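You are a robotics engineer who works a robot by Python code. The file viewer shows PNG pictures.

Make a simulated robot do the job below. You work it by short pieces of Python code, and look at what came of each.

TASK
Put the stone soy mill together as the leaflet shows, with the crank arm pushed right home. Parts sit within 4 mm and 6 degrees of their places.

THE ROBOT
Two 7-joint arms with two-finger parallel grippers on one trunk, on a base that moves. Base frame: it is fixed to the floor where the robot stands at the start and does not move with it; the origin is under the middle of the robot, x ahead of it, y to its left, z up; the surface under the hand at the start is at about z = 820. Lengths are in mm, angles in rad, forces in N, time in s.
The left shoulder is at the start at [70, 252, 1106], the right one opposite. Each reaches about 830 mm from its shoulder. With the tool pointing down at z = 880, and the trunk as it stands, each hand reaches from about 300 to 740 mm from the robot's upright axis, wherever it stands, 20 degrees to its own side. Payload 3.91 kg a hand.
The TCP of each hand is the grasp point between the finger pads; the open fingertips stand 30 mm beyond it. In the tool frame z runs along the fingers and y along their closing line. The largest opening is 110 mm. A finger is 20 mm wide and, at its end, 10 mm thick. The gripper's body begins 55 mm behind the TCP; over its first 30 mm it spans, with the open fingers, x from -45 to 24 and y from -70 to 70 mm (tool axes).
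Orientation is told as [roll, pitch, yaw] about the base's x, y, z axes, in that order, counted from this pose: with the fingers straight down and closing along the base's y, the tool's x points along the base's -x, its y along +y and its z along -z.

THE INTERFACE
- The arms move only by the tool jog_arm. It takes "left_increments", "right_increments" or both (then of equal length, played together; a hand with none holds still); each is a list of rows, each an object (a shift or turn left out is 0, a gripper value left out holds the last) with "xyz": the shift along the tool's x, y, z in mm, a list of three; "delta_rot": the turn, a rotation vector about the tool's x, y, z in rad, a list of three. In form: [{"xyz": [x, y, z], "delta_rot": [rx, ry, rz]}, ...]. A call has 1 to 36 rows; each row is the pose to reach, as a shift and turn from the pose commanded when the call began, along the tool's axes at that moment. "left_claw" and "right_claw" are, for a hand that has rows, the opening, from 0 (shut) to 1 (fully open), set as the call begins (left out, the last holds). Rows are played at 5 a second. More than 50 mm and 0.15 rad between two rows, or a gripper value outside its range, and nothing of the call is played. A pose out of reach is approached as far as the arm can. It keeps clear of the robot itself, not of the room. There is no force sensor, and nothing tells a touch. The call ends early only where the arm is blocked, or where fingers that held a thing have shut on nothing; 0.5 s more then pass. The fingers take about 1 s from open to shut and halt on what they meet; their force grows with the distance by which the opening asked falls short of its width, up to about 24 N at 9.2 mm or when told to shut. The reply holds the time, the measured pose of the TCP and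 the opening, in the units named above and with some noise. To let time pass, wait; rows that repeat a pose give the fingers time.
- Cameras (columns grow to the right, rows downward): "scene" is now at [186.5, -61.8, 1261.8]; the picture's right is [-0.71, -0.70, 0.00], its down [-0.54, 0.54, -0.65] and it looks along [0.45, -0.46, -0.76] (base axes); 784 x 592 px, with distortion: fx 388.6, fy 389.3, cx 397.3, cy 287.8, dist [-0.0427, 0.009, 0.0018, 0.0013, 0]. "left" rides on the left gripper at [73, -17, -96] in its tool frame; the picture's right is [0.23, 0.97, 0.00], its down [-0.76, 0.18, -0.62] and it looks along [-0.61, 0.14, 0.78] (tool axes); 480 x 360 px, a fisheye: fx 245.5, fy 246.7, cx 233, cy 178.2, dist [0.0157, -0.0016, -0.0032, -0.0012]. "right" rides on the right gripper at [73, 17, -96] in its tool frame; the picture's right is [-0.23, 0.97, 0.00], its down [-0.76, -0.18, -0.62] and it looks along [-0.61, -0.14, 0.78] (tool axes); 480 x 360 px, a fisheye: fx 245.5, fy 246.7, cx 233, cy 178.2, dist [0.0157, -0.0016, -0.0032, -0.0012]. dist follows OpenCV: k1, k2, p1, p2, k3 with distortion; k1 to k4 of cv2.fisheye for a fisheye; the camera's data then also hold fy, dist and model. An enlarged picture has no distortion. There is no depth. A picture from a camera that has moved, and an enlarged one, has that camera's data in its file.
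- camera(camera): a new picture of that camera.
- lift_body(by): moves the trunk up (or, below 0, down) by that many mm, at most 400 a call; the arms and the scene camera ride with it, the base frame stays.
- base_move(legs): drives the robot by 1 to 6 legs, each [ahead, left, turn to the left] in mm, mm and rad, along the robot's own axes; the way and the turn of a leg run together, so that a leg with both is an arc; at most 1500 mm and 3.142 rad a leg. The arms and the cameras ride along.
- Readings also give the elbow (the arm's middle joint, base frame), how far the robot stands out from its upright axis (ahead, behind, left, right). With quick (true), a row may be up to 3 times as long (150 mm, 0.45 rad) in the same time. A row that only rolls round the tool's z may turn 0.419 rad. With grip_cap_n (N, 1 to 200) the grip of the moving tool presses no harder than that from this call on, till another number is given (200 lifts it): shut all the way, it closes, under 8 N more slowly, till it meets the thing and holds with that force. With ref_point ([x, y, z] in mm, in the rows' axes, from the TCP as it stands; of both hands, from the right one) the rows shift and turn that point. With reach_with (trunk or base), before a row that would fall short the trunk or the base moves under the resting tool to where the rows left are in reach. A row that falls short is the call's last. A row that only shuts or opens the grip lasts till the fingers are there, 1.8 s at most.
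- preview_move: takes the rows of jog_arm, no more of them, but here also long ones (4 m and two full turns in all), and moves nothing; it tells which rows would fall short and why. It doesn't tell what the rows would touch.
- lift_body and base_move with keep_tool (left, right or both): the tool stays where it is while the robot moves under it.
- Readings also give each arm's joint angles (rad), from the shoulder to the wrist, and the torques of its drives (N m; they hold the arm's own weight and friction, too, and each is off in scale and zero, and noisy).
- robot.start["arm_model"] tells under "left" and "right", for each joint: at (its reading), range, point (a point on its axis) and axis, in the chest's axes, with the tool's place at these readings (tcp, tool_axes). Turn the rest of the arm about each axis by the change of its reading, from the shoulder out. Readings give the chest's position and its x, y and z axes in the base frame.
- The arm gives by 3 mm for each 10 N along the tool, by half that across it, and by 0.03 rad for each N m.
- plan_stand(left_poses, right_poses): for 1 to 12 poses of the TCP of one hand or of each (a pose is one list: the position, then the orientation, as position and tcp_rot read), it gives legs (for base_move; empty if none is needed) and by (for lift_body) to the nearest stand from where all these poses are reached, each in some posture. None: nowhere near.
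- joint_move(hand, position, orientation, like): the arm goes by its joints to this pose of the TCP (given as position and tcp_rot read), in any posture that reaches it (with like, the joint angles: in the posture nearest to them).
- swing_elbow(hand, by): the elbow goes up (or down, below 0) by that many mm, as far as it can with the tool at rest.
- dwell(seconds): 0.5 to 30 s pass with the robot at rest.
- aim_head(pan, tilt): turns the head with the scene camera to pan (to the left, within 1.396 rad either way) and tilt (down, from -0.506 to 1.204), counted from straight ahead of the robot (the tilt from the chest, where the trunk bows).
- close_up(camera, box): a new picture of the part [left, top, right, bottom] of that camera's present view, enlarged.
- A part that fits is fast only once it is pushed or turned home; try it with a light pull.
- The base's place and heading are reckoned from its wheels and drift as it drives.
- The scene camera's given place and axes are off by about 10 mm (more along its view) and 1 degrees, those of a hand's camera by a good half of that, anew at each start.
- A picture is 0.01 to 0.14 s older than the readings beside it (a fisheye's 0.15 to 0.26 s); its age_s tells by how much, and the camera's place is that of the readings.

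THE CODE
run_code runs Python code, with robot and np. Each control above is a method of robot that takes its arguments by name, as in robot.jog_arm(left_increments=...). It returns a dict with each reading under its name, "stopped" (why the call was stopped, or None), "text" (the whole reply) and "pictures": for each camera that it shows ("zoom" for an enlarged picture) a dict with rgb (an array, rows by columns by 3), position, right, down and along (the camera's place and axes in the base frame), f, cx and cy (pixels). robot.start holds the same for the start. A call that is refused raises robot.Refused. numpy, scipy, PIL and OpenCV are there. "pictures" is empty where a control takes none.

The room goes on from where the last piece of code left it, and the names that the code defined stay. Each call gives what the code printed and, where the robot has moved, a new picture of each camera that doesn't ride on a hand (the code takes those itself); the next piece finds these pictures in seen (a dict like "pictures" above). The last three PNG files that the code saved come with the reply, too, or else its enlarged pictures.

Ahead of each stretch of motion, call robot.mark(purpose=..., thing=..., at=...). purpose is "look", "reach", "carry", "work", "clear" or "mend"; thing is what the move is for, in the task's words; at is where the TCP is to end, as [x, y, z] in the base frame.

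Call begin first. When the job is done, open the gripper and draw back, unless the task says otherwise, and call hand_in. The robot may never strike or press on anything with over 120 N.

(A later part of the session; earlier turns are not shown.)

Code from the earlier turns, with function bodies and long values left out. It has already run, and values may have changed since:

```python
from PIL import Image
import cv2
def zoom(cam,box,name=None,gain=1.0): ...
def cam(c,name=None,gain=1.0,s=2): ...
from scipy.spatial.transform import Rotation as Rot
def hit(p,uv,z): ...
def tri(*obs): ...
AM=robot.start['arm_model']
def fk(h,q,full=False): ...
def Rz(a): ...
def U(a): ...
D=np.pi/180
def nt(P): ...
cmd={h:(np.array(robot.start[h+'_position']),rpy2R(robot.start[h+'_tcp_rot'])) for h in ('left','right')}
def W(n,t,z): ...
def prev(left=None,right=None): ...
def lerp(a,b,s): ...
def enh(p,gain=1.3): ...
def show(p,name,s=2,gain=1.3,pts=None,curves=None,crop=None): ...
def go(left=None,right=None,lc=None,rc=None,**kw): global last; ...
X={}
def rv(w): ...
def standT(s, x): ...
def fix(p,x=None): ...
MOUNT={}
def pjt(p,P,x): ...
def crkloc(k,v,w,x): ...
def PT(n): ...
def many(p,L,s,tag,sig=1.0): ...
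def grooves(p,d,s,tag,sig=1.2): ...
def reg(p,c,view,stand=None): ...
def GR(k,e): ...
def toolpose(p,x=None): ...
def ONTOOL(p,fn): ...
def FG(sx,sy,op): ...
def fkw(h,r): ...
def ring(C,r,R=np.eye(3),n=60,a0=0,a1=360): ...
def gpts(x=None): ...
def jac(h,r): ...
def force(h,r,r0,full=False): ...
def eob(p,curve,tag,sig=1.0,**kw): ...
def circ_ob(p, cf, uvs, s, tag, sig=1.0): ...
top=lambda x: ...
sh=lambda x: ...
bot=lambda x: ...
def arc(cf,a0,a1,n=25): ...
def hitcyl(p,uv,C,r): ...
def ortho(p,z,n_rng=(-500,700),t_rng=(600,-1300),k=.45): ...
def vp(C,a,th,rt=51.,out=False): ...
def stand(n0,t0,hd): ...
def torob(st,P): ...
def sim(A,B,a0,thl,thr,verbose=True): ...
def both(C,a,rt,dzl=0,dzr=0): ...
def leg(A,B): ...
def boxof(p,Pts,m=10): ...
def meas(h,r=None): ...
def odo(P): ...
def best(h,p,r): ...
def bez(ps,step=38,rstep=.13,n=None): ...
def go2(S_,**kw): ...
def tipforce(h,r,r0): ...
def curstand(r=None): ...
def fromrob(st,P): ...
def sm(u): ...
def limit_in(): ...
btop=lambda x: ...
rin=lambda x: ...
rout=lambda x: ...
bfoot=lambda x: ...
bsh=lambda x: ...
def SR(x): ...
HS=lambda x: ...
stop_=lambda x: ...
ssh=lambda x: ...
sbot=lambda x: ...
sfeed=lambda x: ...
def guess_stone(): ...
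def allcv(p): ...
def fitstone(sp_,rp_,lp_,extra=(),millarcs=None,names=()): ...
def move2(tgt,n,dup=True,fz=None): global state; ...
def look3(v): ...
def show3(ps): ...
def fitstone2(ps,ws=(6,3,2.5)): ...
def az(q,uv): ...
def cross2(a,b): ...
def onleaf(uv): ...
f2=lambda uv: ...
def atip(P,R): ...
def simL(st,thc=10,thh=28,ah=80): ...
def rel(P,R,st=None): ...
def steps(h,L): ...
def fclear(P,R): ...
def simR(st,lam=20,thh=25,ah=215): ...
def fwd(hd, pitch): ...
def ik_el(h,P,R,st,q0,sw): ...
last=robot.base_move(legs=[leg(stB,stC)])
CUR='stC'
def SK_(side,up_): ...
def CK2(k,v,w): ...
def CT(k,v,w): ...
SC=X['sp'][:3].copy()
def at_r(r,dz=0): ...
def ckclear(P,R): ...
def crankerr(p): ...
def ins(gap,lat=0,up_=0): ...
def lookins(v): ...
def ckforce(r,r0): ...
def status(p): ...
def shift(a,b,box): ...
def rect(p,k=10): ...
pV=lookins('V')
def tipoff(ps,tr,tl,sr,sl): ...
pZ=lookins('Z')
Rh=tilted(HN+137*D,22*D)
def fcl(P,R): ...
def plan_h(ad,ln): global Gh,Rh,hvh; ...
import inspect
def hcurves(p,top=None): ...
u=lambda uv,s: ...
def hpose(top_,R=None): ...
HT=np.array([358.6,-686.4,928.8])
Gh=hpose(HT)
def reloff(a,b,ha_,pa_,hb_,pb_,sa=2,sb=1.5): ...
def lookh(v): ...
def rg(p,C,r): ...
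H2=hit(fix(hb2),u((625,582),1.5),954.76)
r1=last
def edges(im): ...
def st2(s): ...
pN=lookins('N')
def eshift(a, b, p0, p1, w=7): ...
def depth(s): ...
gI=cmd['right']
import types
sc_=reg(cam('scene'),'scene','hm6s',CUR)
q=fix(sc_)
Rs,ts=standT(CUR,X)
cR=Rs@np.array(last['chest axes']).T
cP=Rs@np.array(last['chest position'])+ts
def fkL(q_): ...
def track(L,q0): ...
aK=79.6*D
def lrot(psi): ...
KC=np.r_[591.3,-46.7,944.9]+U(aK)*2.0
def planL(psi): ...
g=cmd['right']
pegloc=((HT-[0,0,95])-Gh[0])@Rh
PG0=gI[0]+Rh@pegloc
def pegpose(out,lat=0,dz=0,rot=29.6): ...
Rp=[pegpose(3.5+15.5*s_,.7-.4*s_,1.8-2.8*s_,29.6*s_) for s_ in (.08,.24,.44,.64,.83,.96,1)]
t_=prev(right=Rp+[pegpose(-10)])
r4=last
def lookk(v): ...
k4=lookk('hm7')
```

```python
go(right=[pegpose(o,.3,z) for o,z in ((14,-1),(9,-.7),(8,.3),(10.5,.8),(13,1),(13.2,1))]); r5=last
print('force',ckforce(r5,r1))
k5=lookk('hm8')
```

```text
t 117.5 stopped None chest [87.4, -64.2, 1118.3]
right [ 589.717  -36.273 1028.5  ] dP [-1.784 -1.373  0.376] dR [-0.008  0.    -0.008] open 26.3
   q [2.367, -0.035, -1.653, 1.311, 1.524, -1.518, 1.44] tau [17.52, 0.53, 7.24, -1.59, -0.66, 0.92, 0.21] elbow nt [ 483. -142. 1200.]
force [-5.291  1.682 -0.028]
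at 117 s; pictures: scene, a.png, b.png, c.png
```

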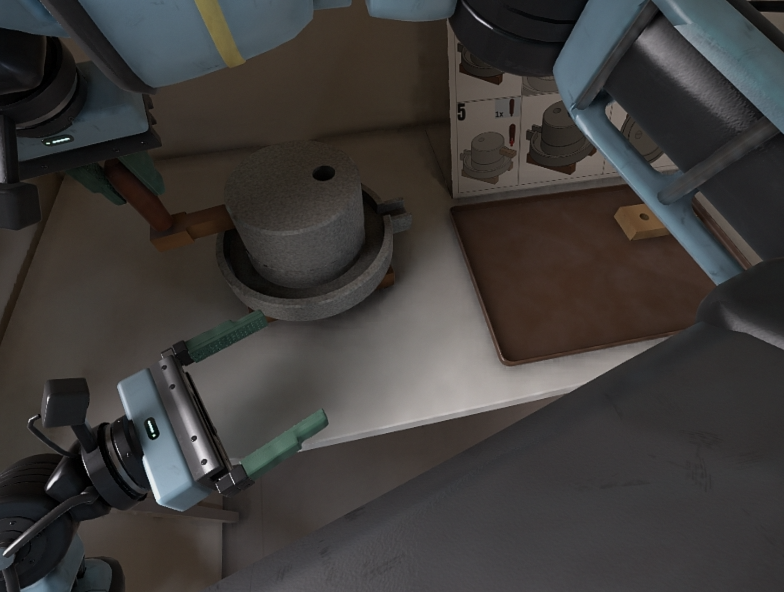

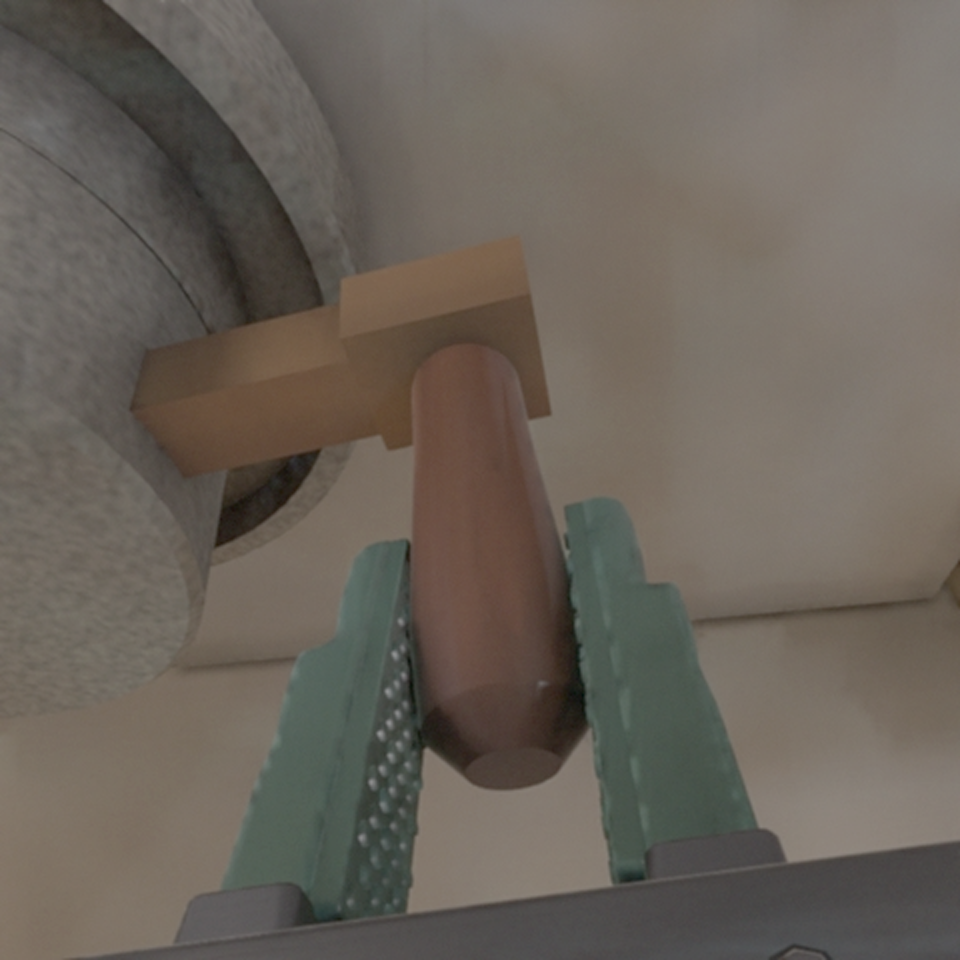

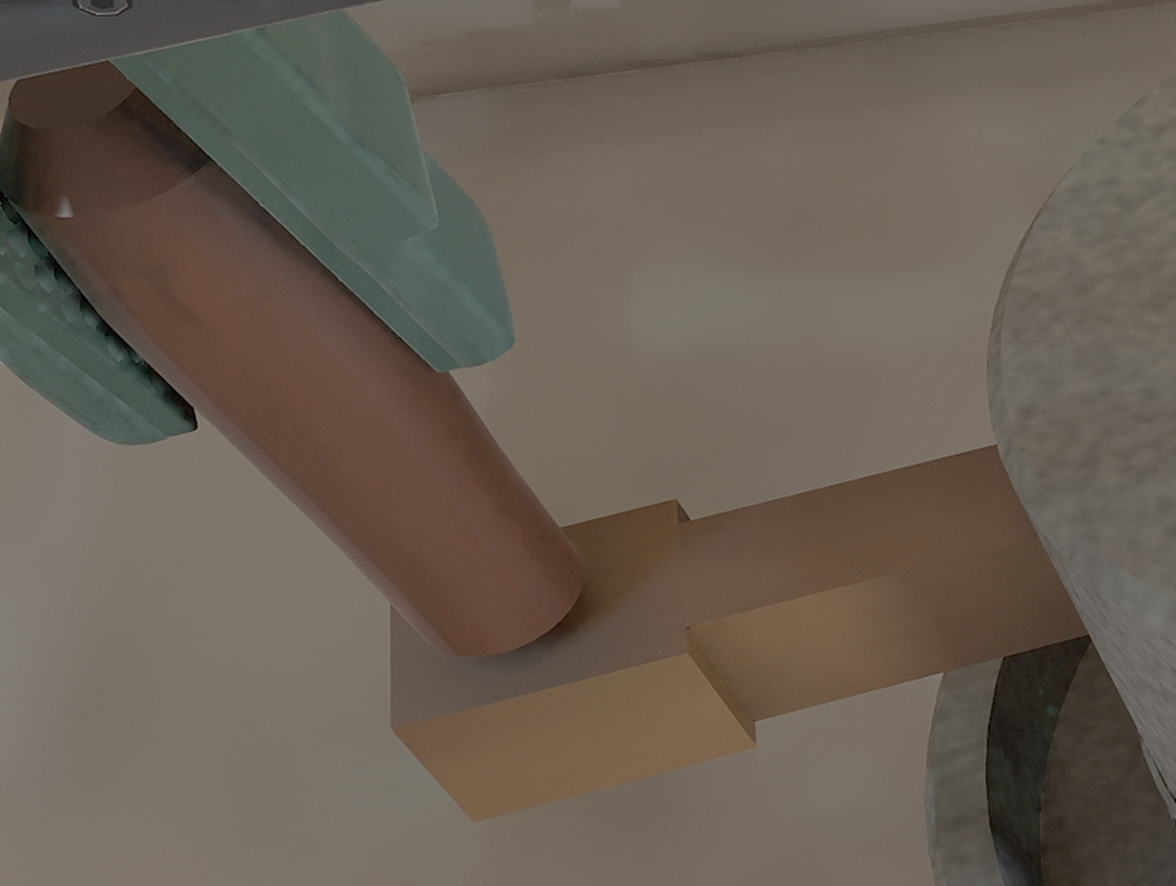

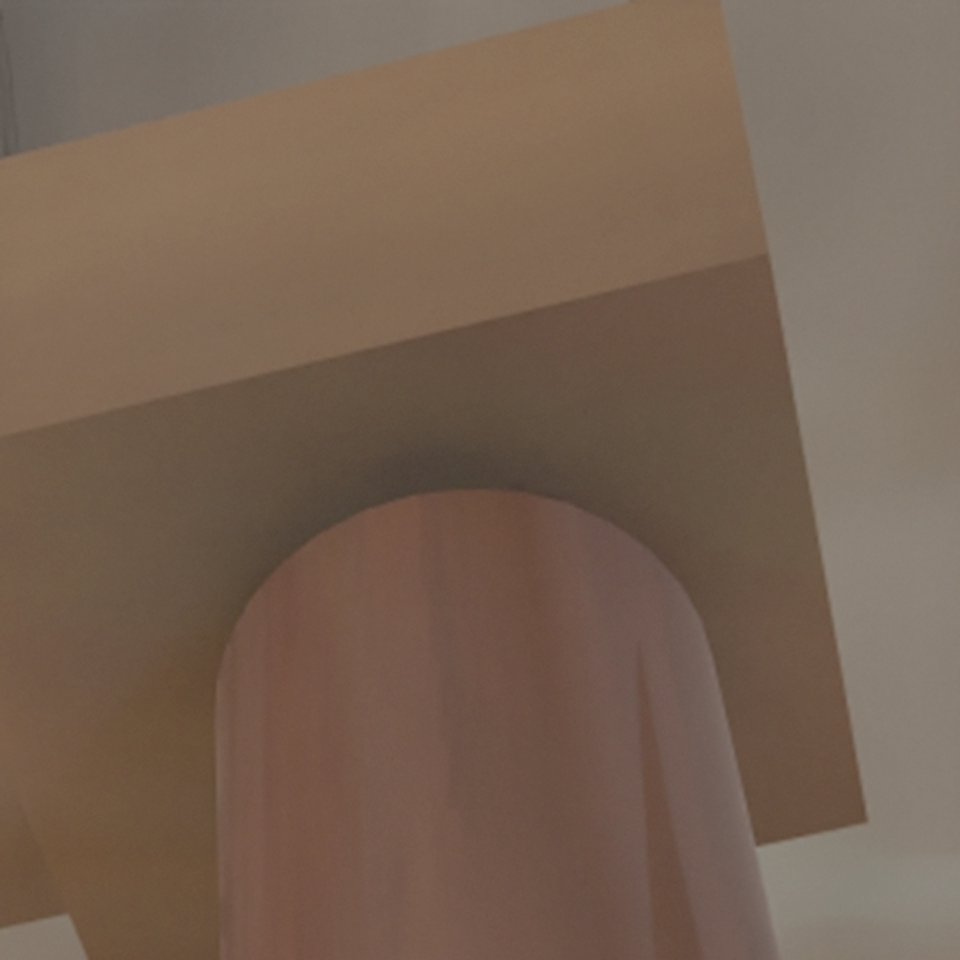

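```python
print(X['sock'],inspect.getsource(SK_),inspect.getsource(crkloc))
a=zoom('right',[140,100,190,150],'a.png',1.8); sv_=lambda p,n,s=2:Image.fromarray(cv2.resize(enh(p,1.8),None,fx=s,fy=s,interpolation=cv2.INTER_CUBIC)).save(n)
sv_(a,'a.png')
b=zoom('left',[0,45,40,95])
Image.fromarray(np.hstack([enh(p,1.8) for p in (pV[2],pZ[2],b)])).save('b.png')
Image.fromarray(np.hstack([enh(pV[1],1.8),enh(pV[3],1.8)[80:560]])).save('c.png')
```

```text
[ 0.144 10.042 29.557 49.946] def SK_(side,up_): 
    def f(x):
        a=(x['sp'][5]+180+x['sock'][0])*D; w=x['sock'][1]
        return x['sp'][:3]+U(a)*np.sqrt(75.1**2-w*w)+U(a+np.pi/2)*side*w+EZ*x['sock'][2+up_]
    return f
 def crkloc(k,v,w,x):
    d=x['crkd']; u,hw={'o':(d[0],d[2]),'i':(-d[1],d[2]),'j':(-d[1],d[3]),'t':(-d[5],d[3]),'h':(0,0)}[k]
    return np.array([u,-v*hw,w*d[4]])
at 117 s; pictures: a.png, b.png, c.png
```

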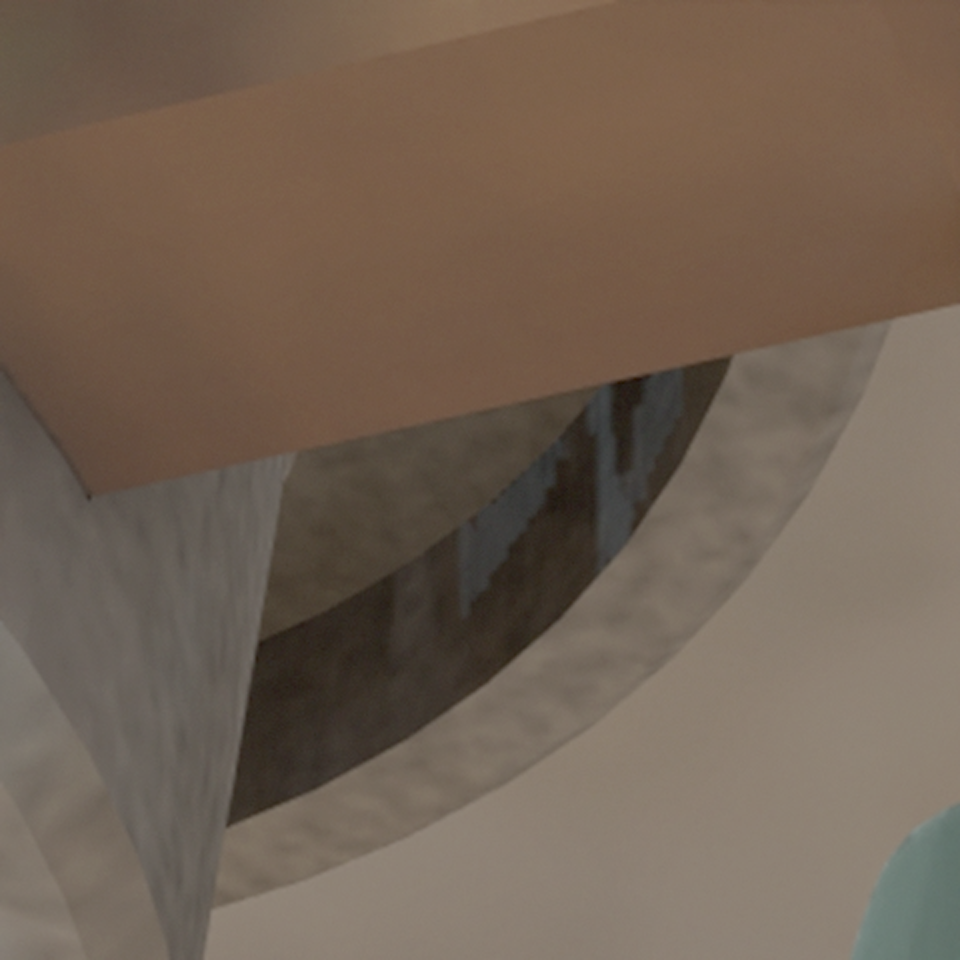

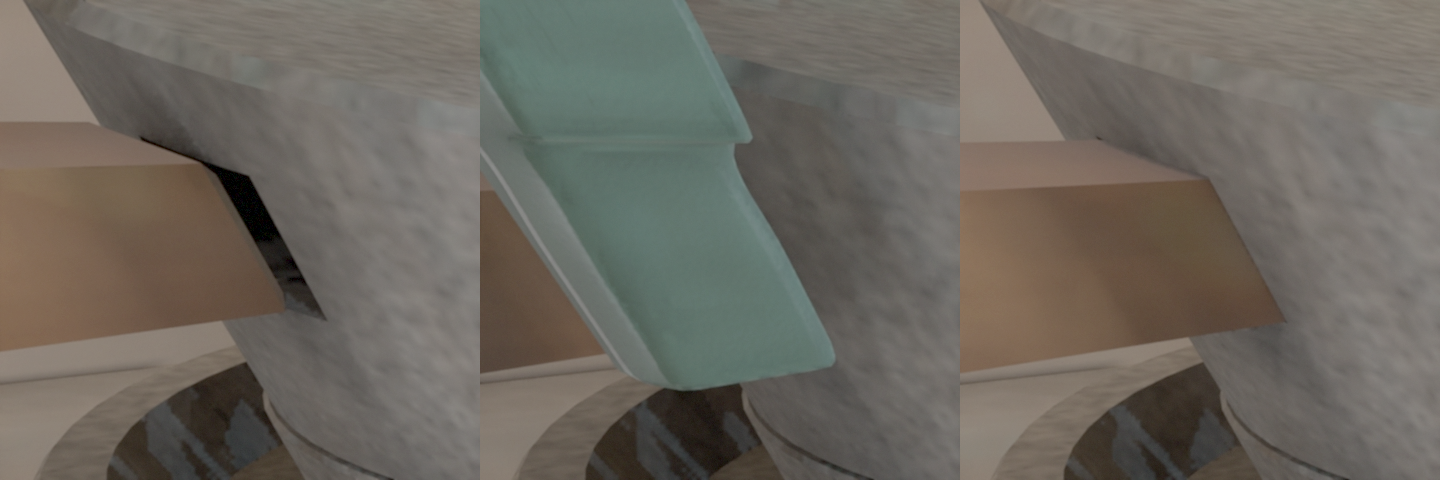

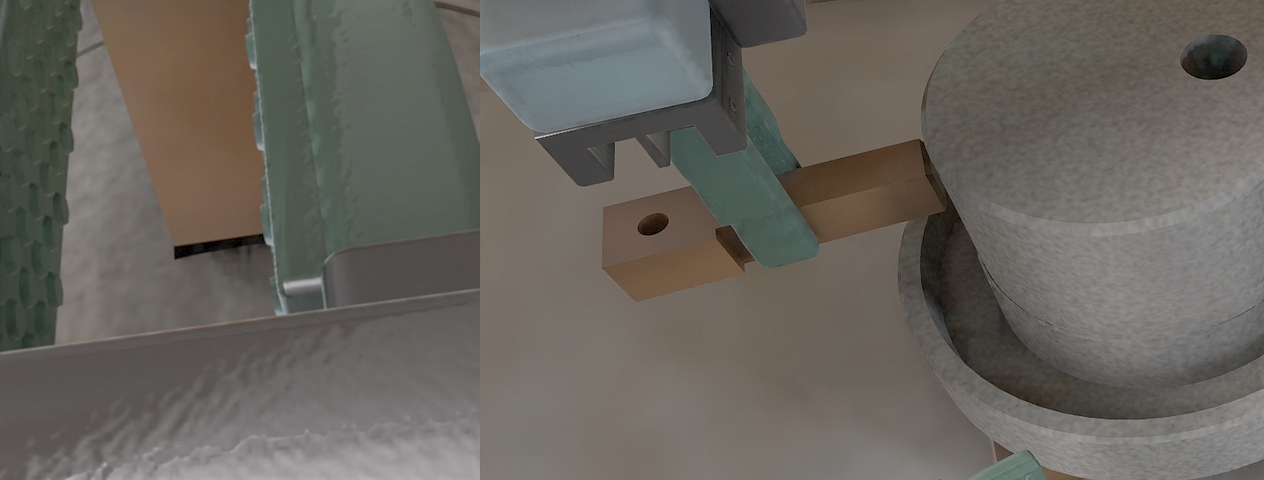

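```python
go(right=[pegpose(o,l,z) for o,l,z in ((13,1.1,.8),(13.5,1.8,.7),(15.5,1.8,.6),(17.8,1.8,.6),(18,1.8,.6))]); r6=last
print('force',ckforce(r6,r1))
k6=lookk('hm9')
```

```text
t 118.5 stopped None chest [87.3, -64.4, 1118.4]
right [ 588.567  -31.66  1027.9  ] dP [-2.324 -1.752  0.176] dR [-0.013 -0.005 -0.007] open 26.3
   q [2.367, -0.052, -1.651, 1.299, 1.522, -1.524, 1.442] tau [16.91, -0.13, 7.56, -1.48, -0.29, 1.26, 0.22] elbow nt [ 477. -141. 1199.]
force [-7.111  0.565  0.872]
at 119 s; pictures: scene, a.png, b.png, c.png
```

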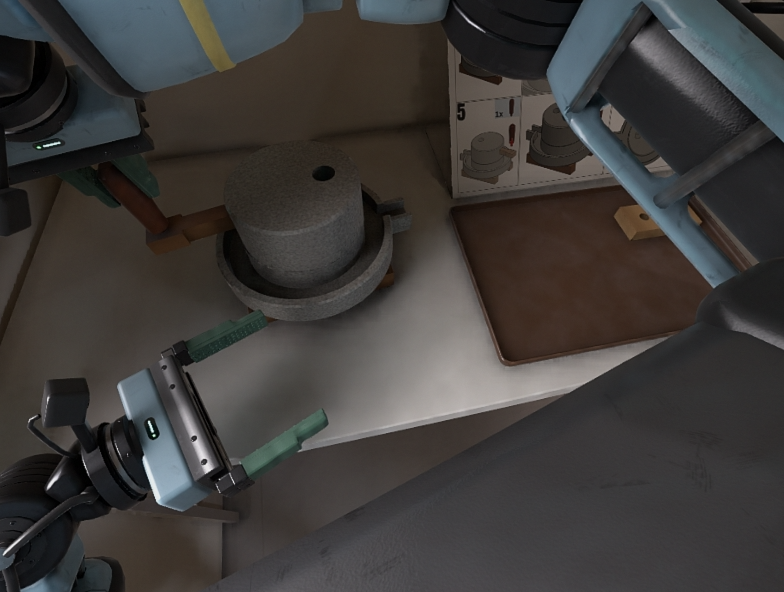

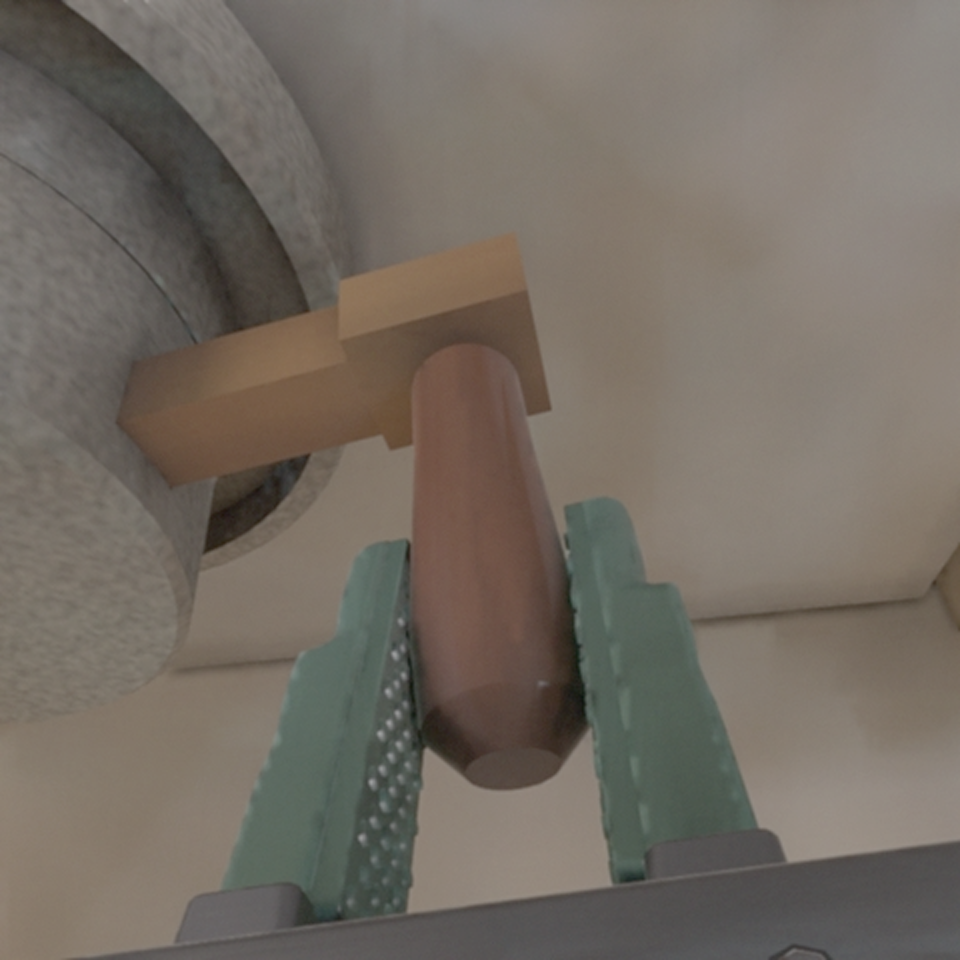

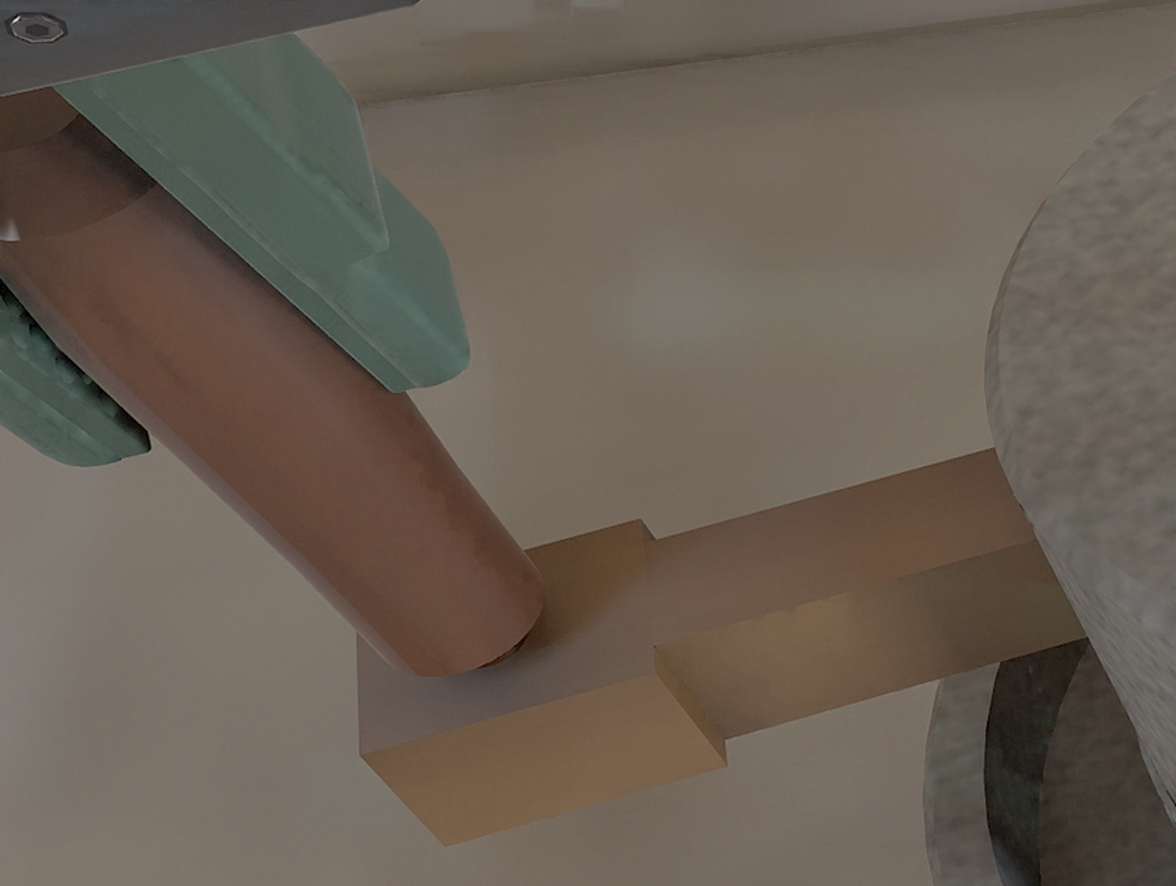

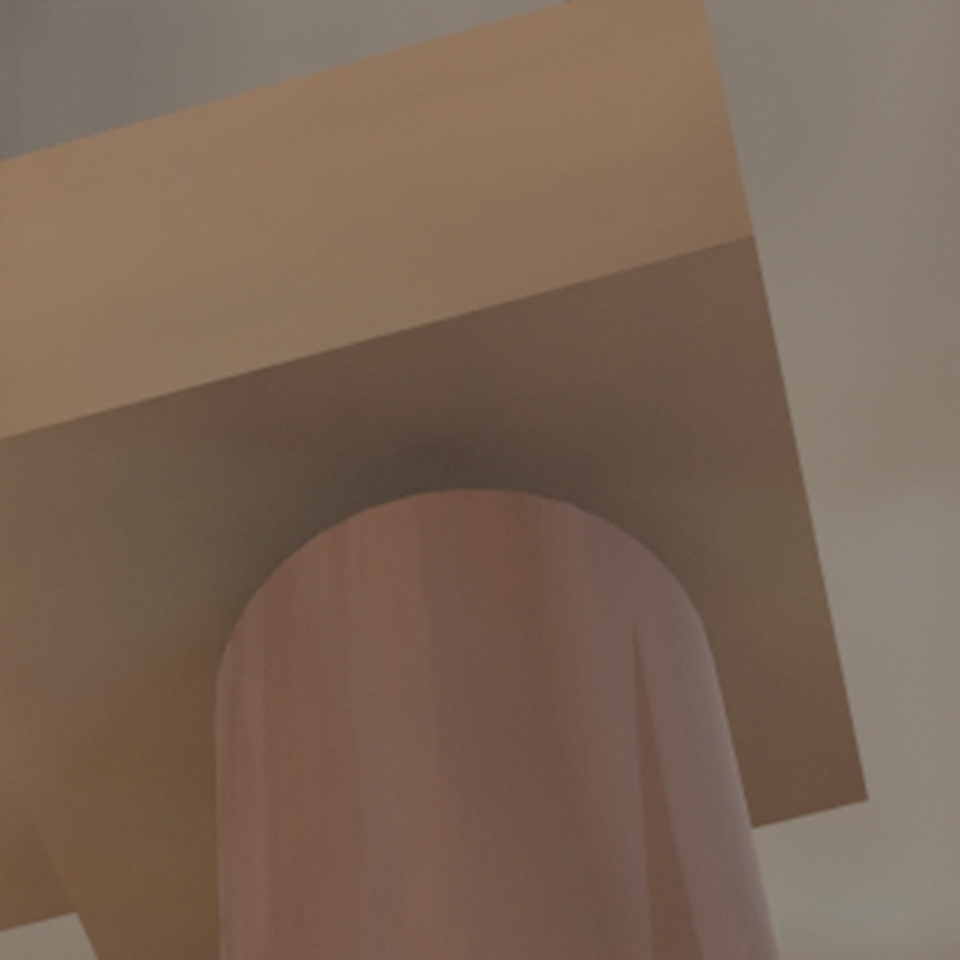

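```python
print('stone turn',[ (shift(pN[3],k_[3],(685,100,775,170))[0],shift(pN[3],k_[3],(470,150,560,250))[0]) for k_ in (k4,k5,k6)])
go(right=[pegpose(o,l,z) for o,l,z in ((17.5,1.4,1.2),(18.5,1.2,1.8),(21,1.2,2.4),(23.3,1.2,2.9),(23.5,1.2,3))]); r7=last
print('force',ckforce(r7,r1))
k7=lookk('hm10')
```

```text
stone turn [(array([-3.6,  1.6]), array([-3.2,  1.8])), (array([-1.4,  1.2]), array([-0.9,  1.3])), (array([-2.1,  1.4]), array([-1.9,  1.5]))]
t 119.8 stopped None chest [87.6, -63.8, 1118.3]
right [ 592.441  -25.002 1031.7  ] dP [-0.034 -0.396  1.576] dR [-0.002 -0.005 -0.004] open 26.3
   q [2.367, -0.066, -1.644, 1.272, 1.522, -1.52, 1.433] tau [17.22, 1.19, 7.08, -1.93, -0.4, 0.21, 0.12] elbow nt [ 478. -132. 1198.]
force [-1.781 -0.164 -0.543]
at 120 s; pictures: scene, a.png, b.png, c.png
```

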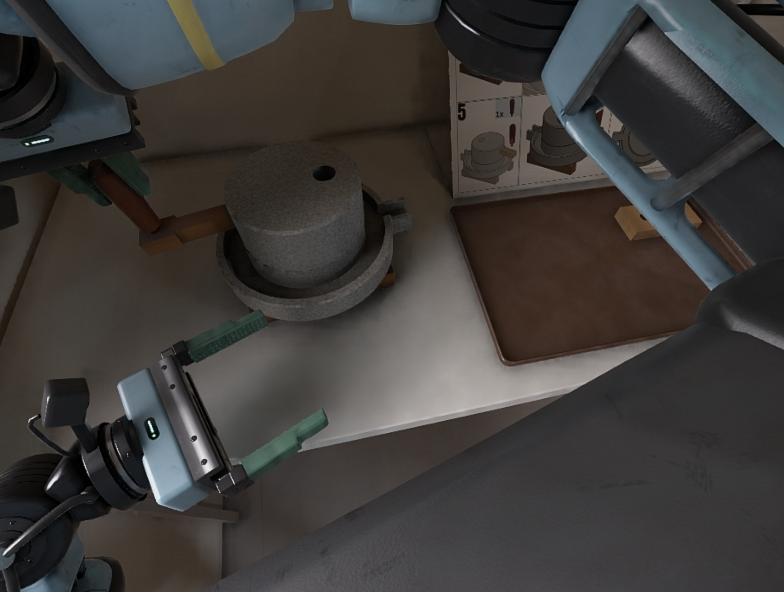

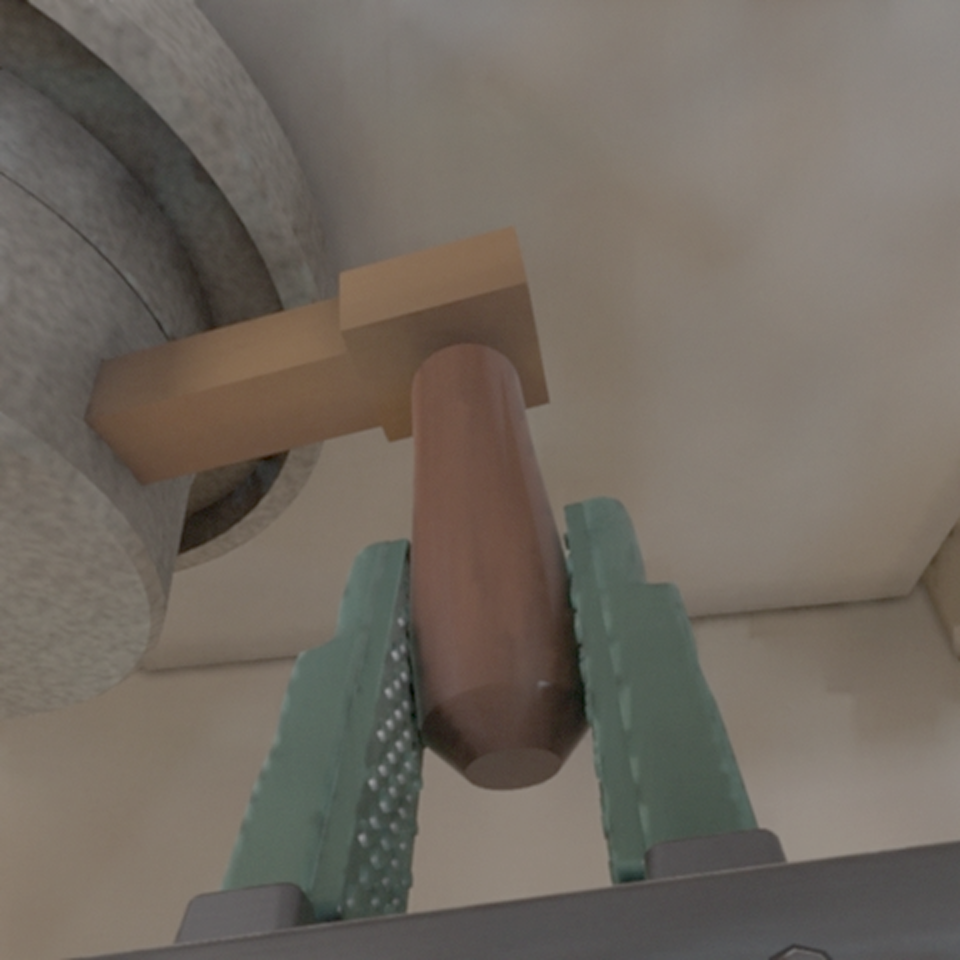

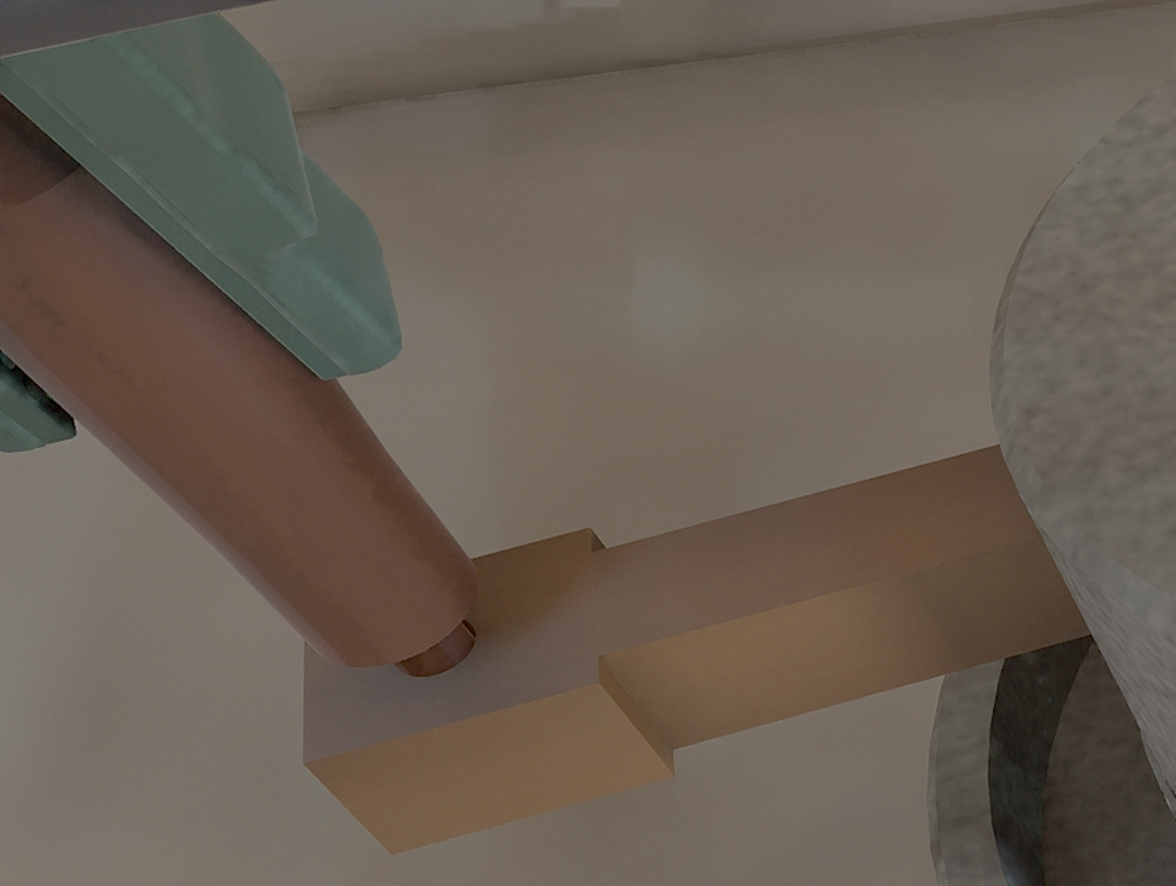

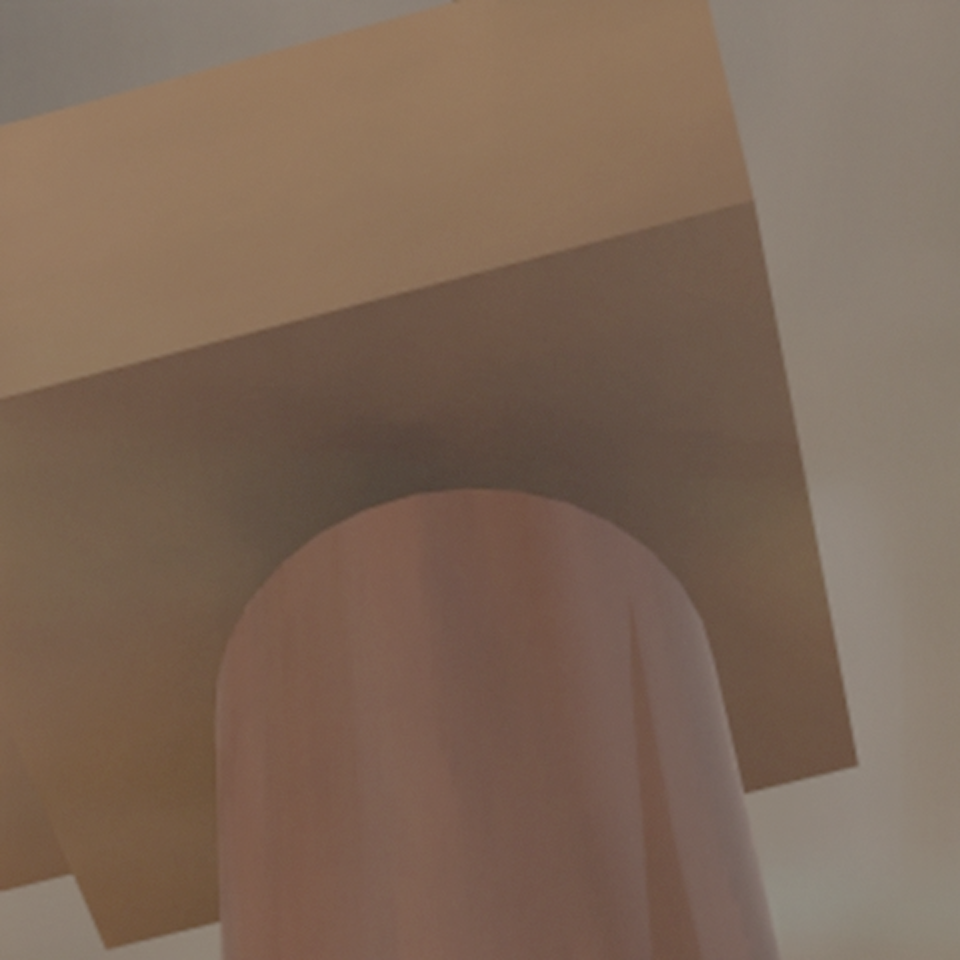

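```python
def toolhit(p,uv,ax,val):
    o,Rm_=MOUNT['right']; c=X['cam_right']; o=o+Rm_@c[:3]; Rm_=Rm_@rv(c[3:]); d=Rm_@np.r_[(np.array(uv)-[p['cx'],p['cy']])/p['f'],1]; return o+d*(val-o[ax])/d[ax]
for nm,uv in dict(tip_in=(568,506),tip_out=(620,500),step_in=(647,584),step_out=(679,585),root=(755,828)).items(): print(nm,toolhit(k7[0],u(uv,2),0,9.5).round(1))
qa,qb=fix(k7[0]),fix(k7[1])
pts={'front top outer':((526,282),(304,764)),'front bot outer':((514,228),(392,854)),'front top inner':((341,332),(600,684)),'back top inner':((389,441),(590,528))}
K={k_:tri((qa,u(a_,2)),(qb,u(b_,1.5))) for k_,(a_,b_) in pts.items()}
for k_,(a_,b_) in pts.items():
    zz=935 if 'bot' in k_ else 954.5
    print(k_,(Rz(-aK)@(K[k_][0]-[*SC[:2],0])).round(1),K[k_][1],(Rz(-aK)@(hit(qa,u(a_,2),zz)-[*SC[:2],0])).round(1),(Rz(-aK)@(hit(qb,u(b_,1.5),zz)-[*SC[:2],0])).round(1))
kf=lambda P:(Rz(-aK)@(np.array(P)-[*SC[:2],0])).round(1)
print(kf(cmd['right'][0]),kf(toolpose(k7[0])[0]),kf(PG0),kf(H2))
```

```text
tip_in [ 9.5 14.5 30. ]
tip_out [ 9.5 23.3 28.3]
step_in [ 9.5 23.9  2.2]
step_out [ 9.5 28.   0.5]
root [  9.5  27.6 -41.7]
front top outer [169.7  13.6 951.7] [1.1, 1.1] [169.1  14.4 954.5] [168.5  17.9 954.5]
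front bot outer [169.   13.  931.2] [1.1, 1.1] [168.4  14.1 935. ] [167.6  18.  935. ]
front top inner [131.9  14.3 953.3] [1.2, 1.2] [131.6  13.8 954.5] [131.7  17.1 954.5]
back top inner [131.4 -14.9 953.8] [0.9, 0.9] [131.2 -15.5 954.5] [131.2 -12.8 954.5]
[ 156.7    4.2 1030.1] [ 155.3    3.6 1032.4] [133.2  -1.1 945.8] [134.2   1.5 954.8]
at 120 s; pictures: none, as the robot has not moved
```

```python
Rk_=cmd['right'][1]
def kp(r,l,z): return np.r_[SC[:2],0]+Rz(aK)@np.array([r,l,z]),Rk_
Rp=[kp(*p) for p in ((156.4,4.2,1033),(156.4,4.2,1040),(158,4.2,1048),(169,4.5,1051),(184,5,1047),(195,5.5,1032),(200,6,1011),(202,6,990),(202,6,973),(201,6,964),(200.5,6,962.3),(200.4,6,962.2))]
t_=prev(right=Rp+[kp(160,6,962)]); print(t_); assert t_.startswith('every')
robot.mark(purpose='mend',thing='crank arm',at=odo(kp(173.7,6,962)[0]))
go(right=Rp); r8=last
def lookp(v):
    a=reg(zoom('right',[90,100,290,280]),'right',v,CUR); b=reg(zoom('scene',[90,170,235,300]),'scene',v+'s',CUR); d=reg(zoom('scene',[90,130,330,330]),'scene',v+'s',CUR)
    show(a,'a.png',2,1.8); show(b,'b.png',1.5,1.8); return a,b,d
k8=lookp('kp1')
```

```text
every row is in reach
t 122.3 stopped None chest [87.7, -63.8, 1117.9]
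right [597.51   17.645 961.3  ] dP [-1.05  -1.028 -0.9  ] dR [ 0.001 -0.006 -0.004] open 26.3
   q [2.218, -0.202, -1.667, 1.136, 1.395, -1.468, 1.45] tau [16.87, 1.15, 6.56, -0.83, -0.52, 0.08, 0.11] elbow nt [ 465.  -91. 1148.]
at 122 s; pictures: scene, a.png, b.png
```

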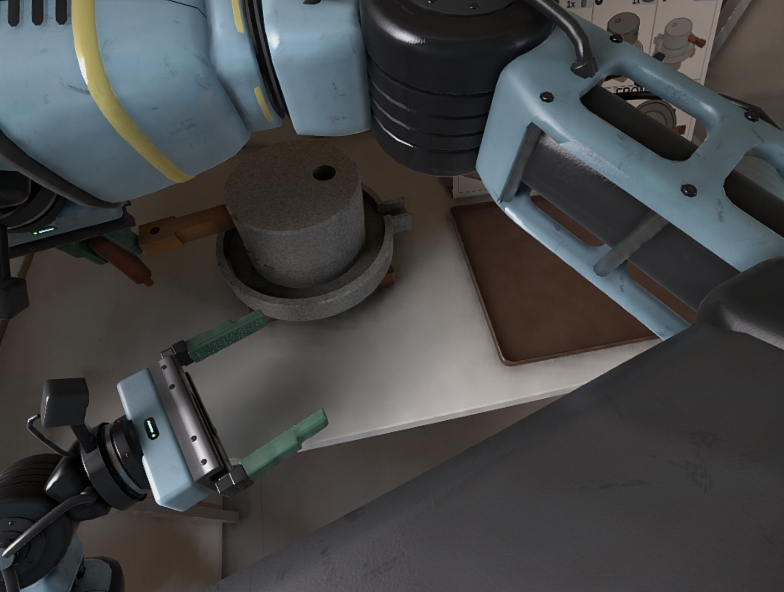

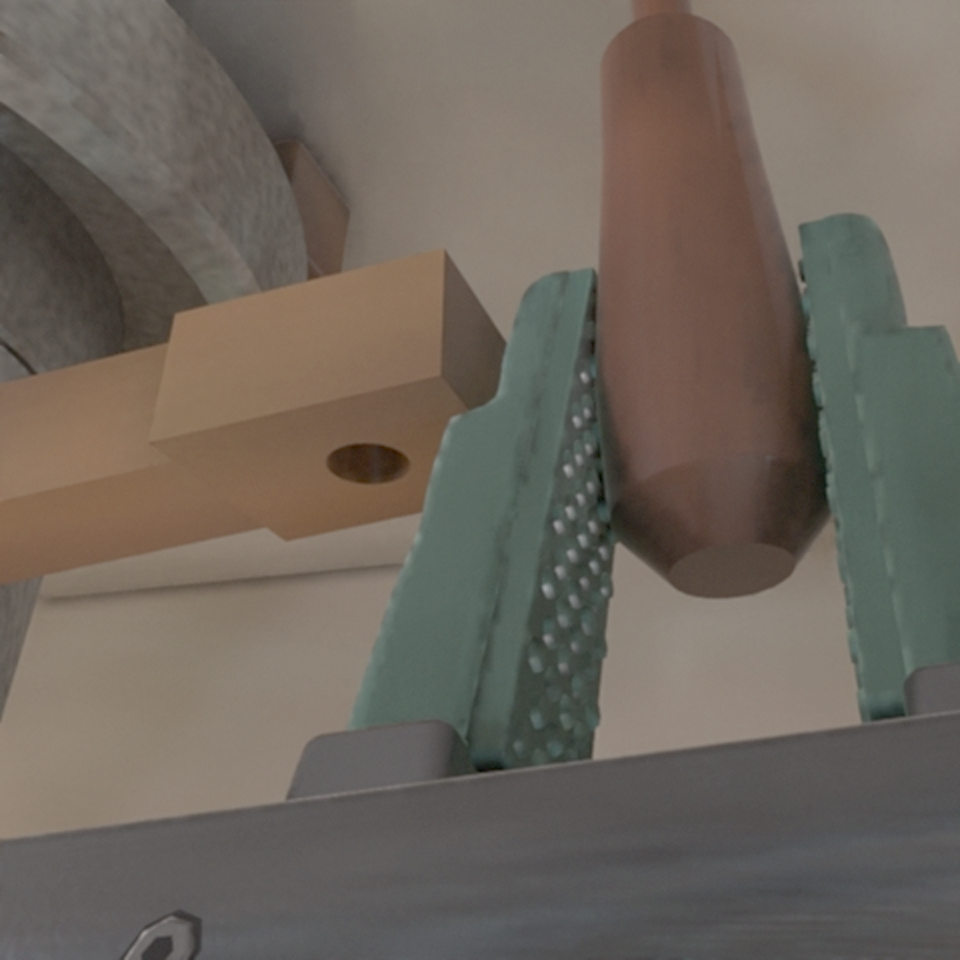

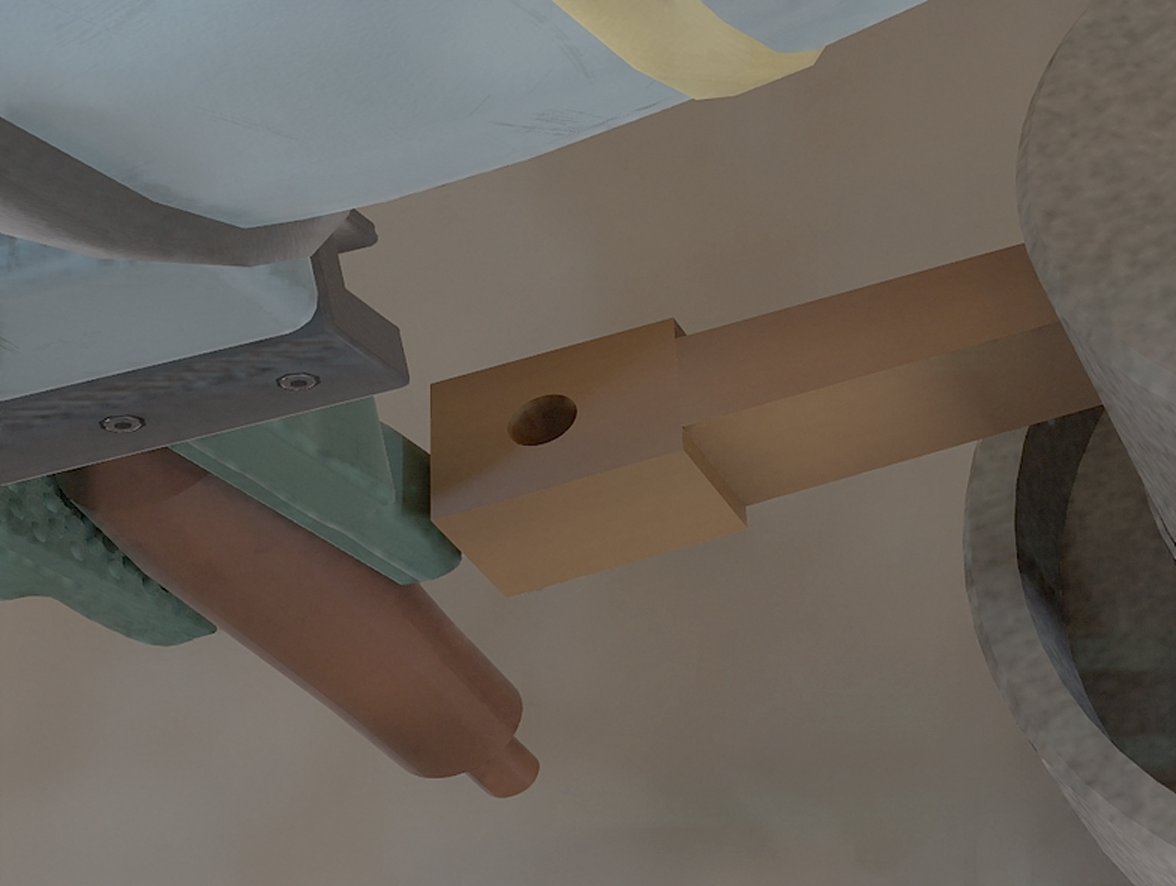

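```python
from scipy.optimize import least_squares
def crank_rel(p,obs):
    Ml=np.array([m for m,_ in obs],float); uv=np.array([u(v,2) for _,v in obs])
    f_=lambda w:np.r_[((pjt(p,((Ml@Rot.from_rotvec(w[3:]).as_matrix().T+w[:3])@Rz(aK).T)@Rk_,X)-uv)*2).ravel(),w[3:]/.015]
    s_=least_squares(f_,[-45,-6,-18,0,0,0]); print('hole axis point rel TCP (out,lat,up)',s_.x[:3].round(1),s_.x[3:].round(3),'res',s_.fun.round(1)); return s_.x
w8=crank_rel(k8[0],[((16.9,15,9.85),(441,375)),((16.9,15,-9.85),(444,250)),((-21.1,15,9.85),(150,442)),((-21.1,15,-9.85),(175,313)),((-21.1,-15,9.85),(289,541)),((0,0,9.85),(368,463))])
print('finger contact point',Rz(-aK)@Rk_@np.array([0,-23.5,19.5]),'step corner',Rz(-aK)@Rk_@np.array([10,-28,2]))
```

```text
hole axis point rel TCP (out,lat,up) [-47.1  -5.9 -20. ] [0.012 0.035 0.   ] res [-1.1  0.3  0.7 -0.9 -1.3 -0.5  1.1  1.7 -1.3 -1.3  2.   0.5  0.8  2.3  0. ]
finger contact point [-23.5    -6.669 -18.324] step corner [-28.      8.713  -5.3  ]
at 122 s; pictures: none, as the robot has not moved
```

```python
robot.mark(purpose='work',thing='crank arm',at=odo(kp(172.7,6.5,964)[0]))
go(right=[kp(*p) for p in ((197,6.5,961),(193.5,6.5,961),(190,6.5,962),(185,6.5,963),(179.5,6.5,963.6),(174,6.5,963.9),(170,6.5,964),(168.2,6.5,964),(168,6.5,964))]); r9=last
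print('force',ckforce(r9,r8))
k9=lookp('kp2'); depth(k9[2])
```

```text
t 124.2 stopped None chest [87.3, -61.6, 1117.0]
right [590.83   -7.784 963.6  ] dP [-1.389  5.321 -0.4  ] dR [ 0.008 -0.008  0.002] open 26.2
   q [2.244, -0.098, -1.679, 1.283, 1.408, -1.454, 1.489] tau [15.81, 6.32, 4.12, -2.25, -0.57, -2.32, 0.09] elbow nt [ 487. -123. 1157.]
force [12.58  -0.245  0.506]
{'end': 2.26, 'stone': -0.32, 'rim': -0.25} depth vs Z 2.58
at 124 s; pictures: scene, a.png, b.png
```

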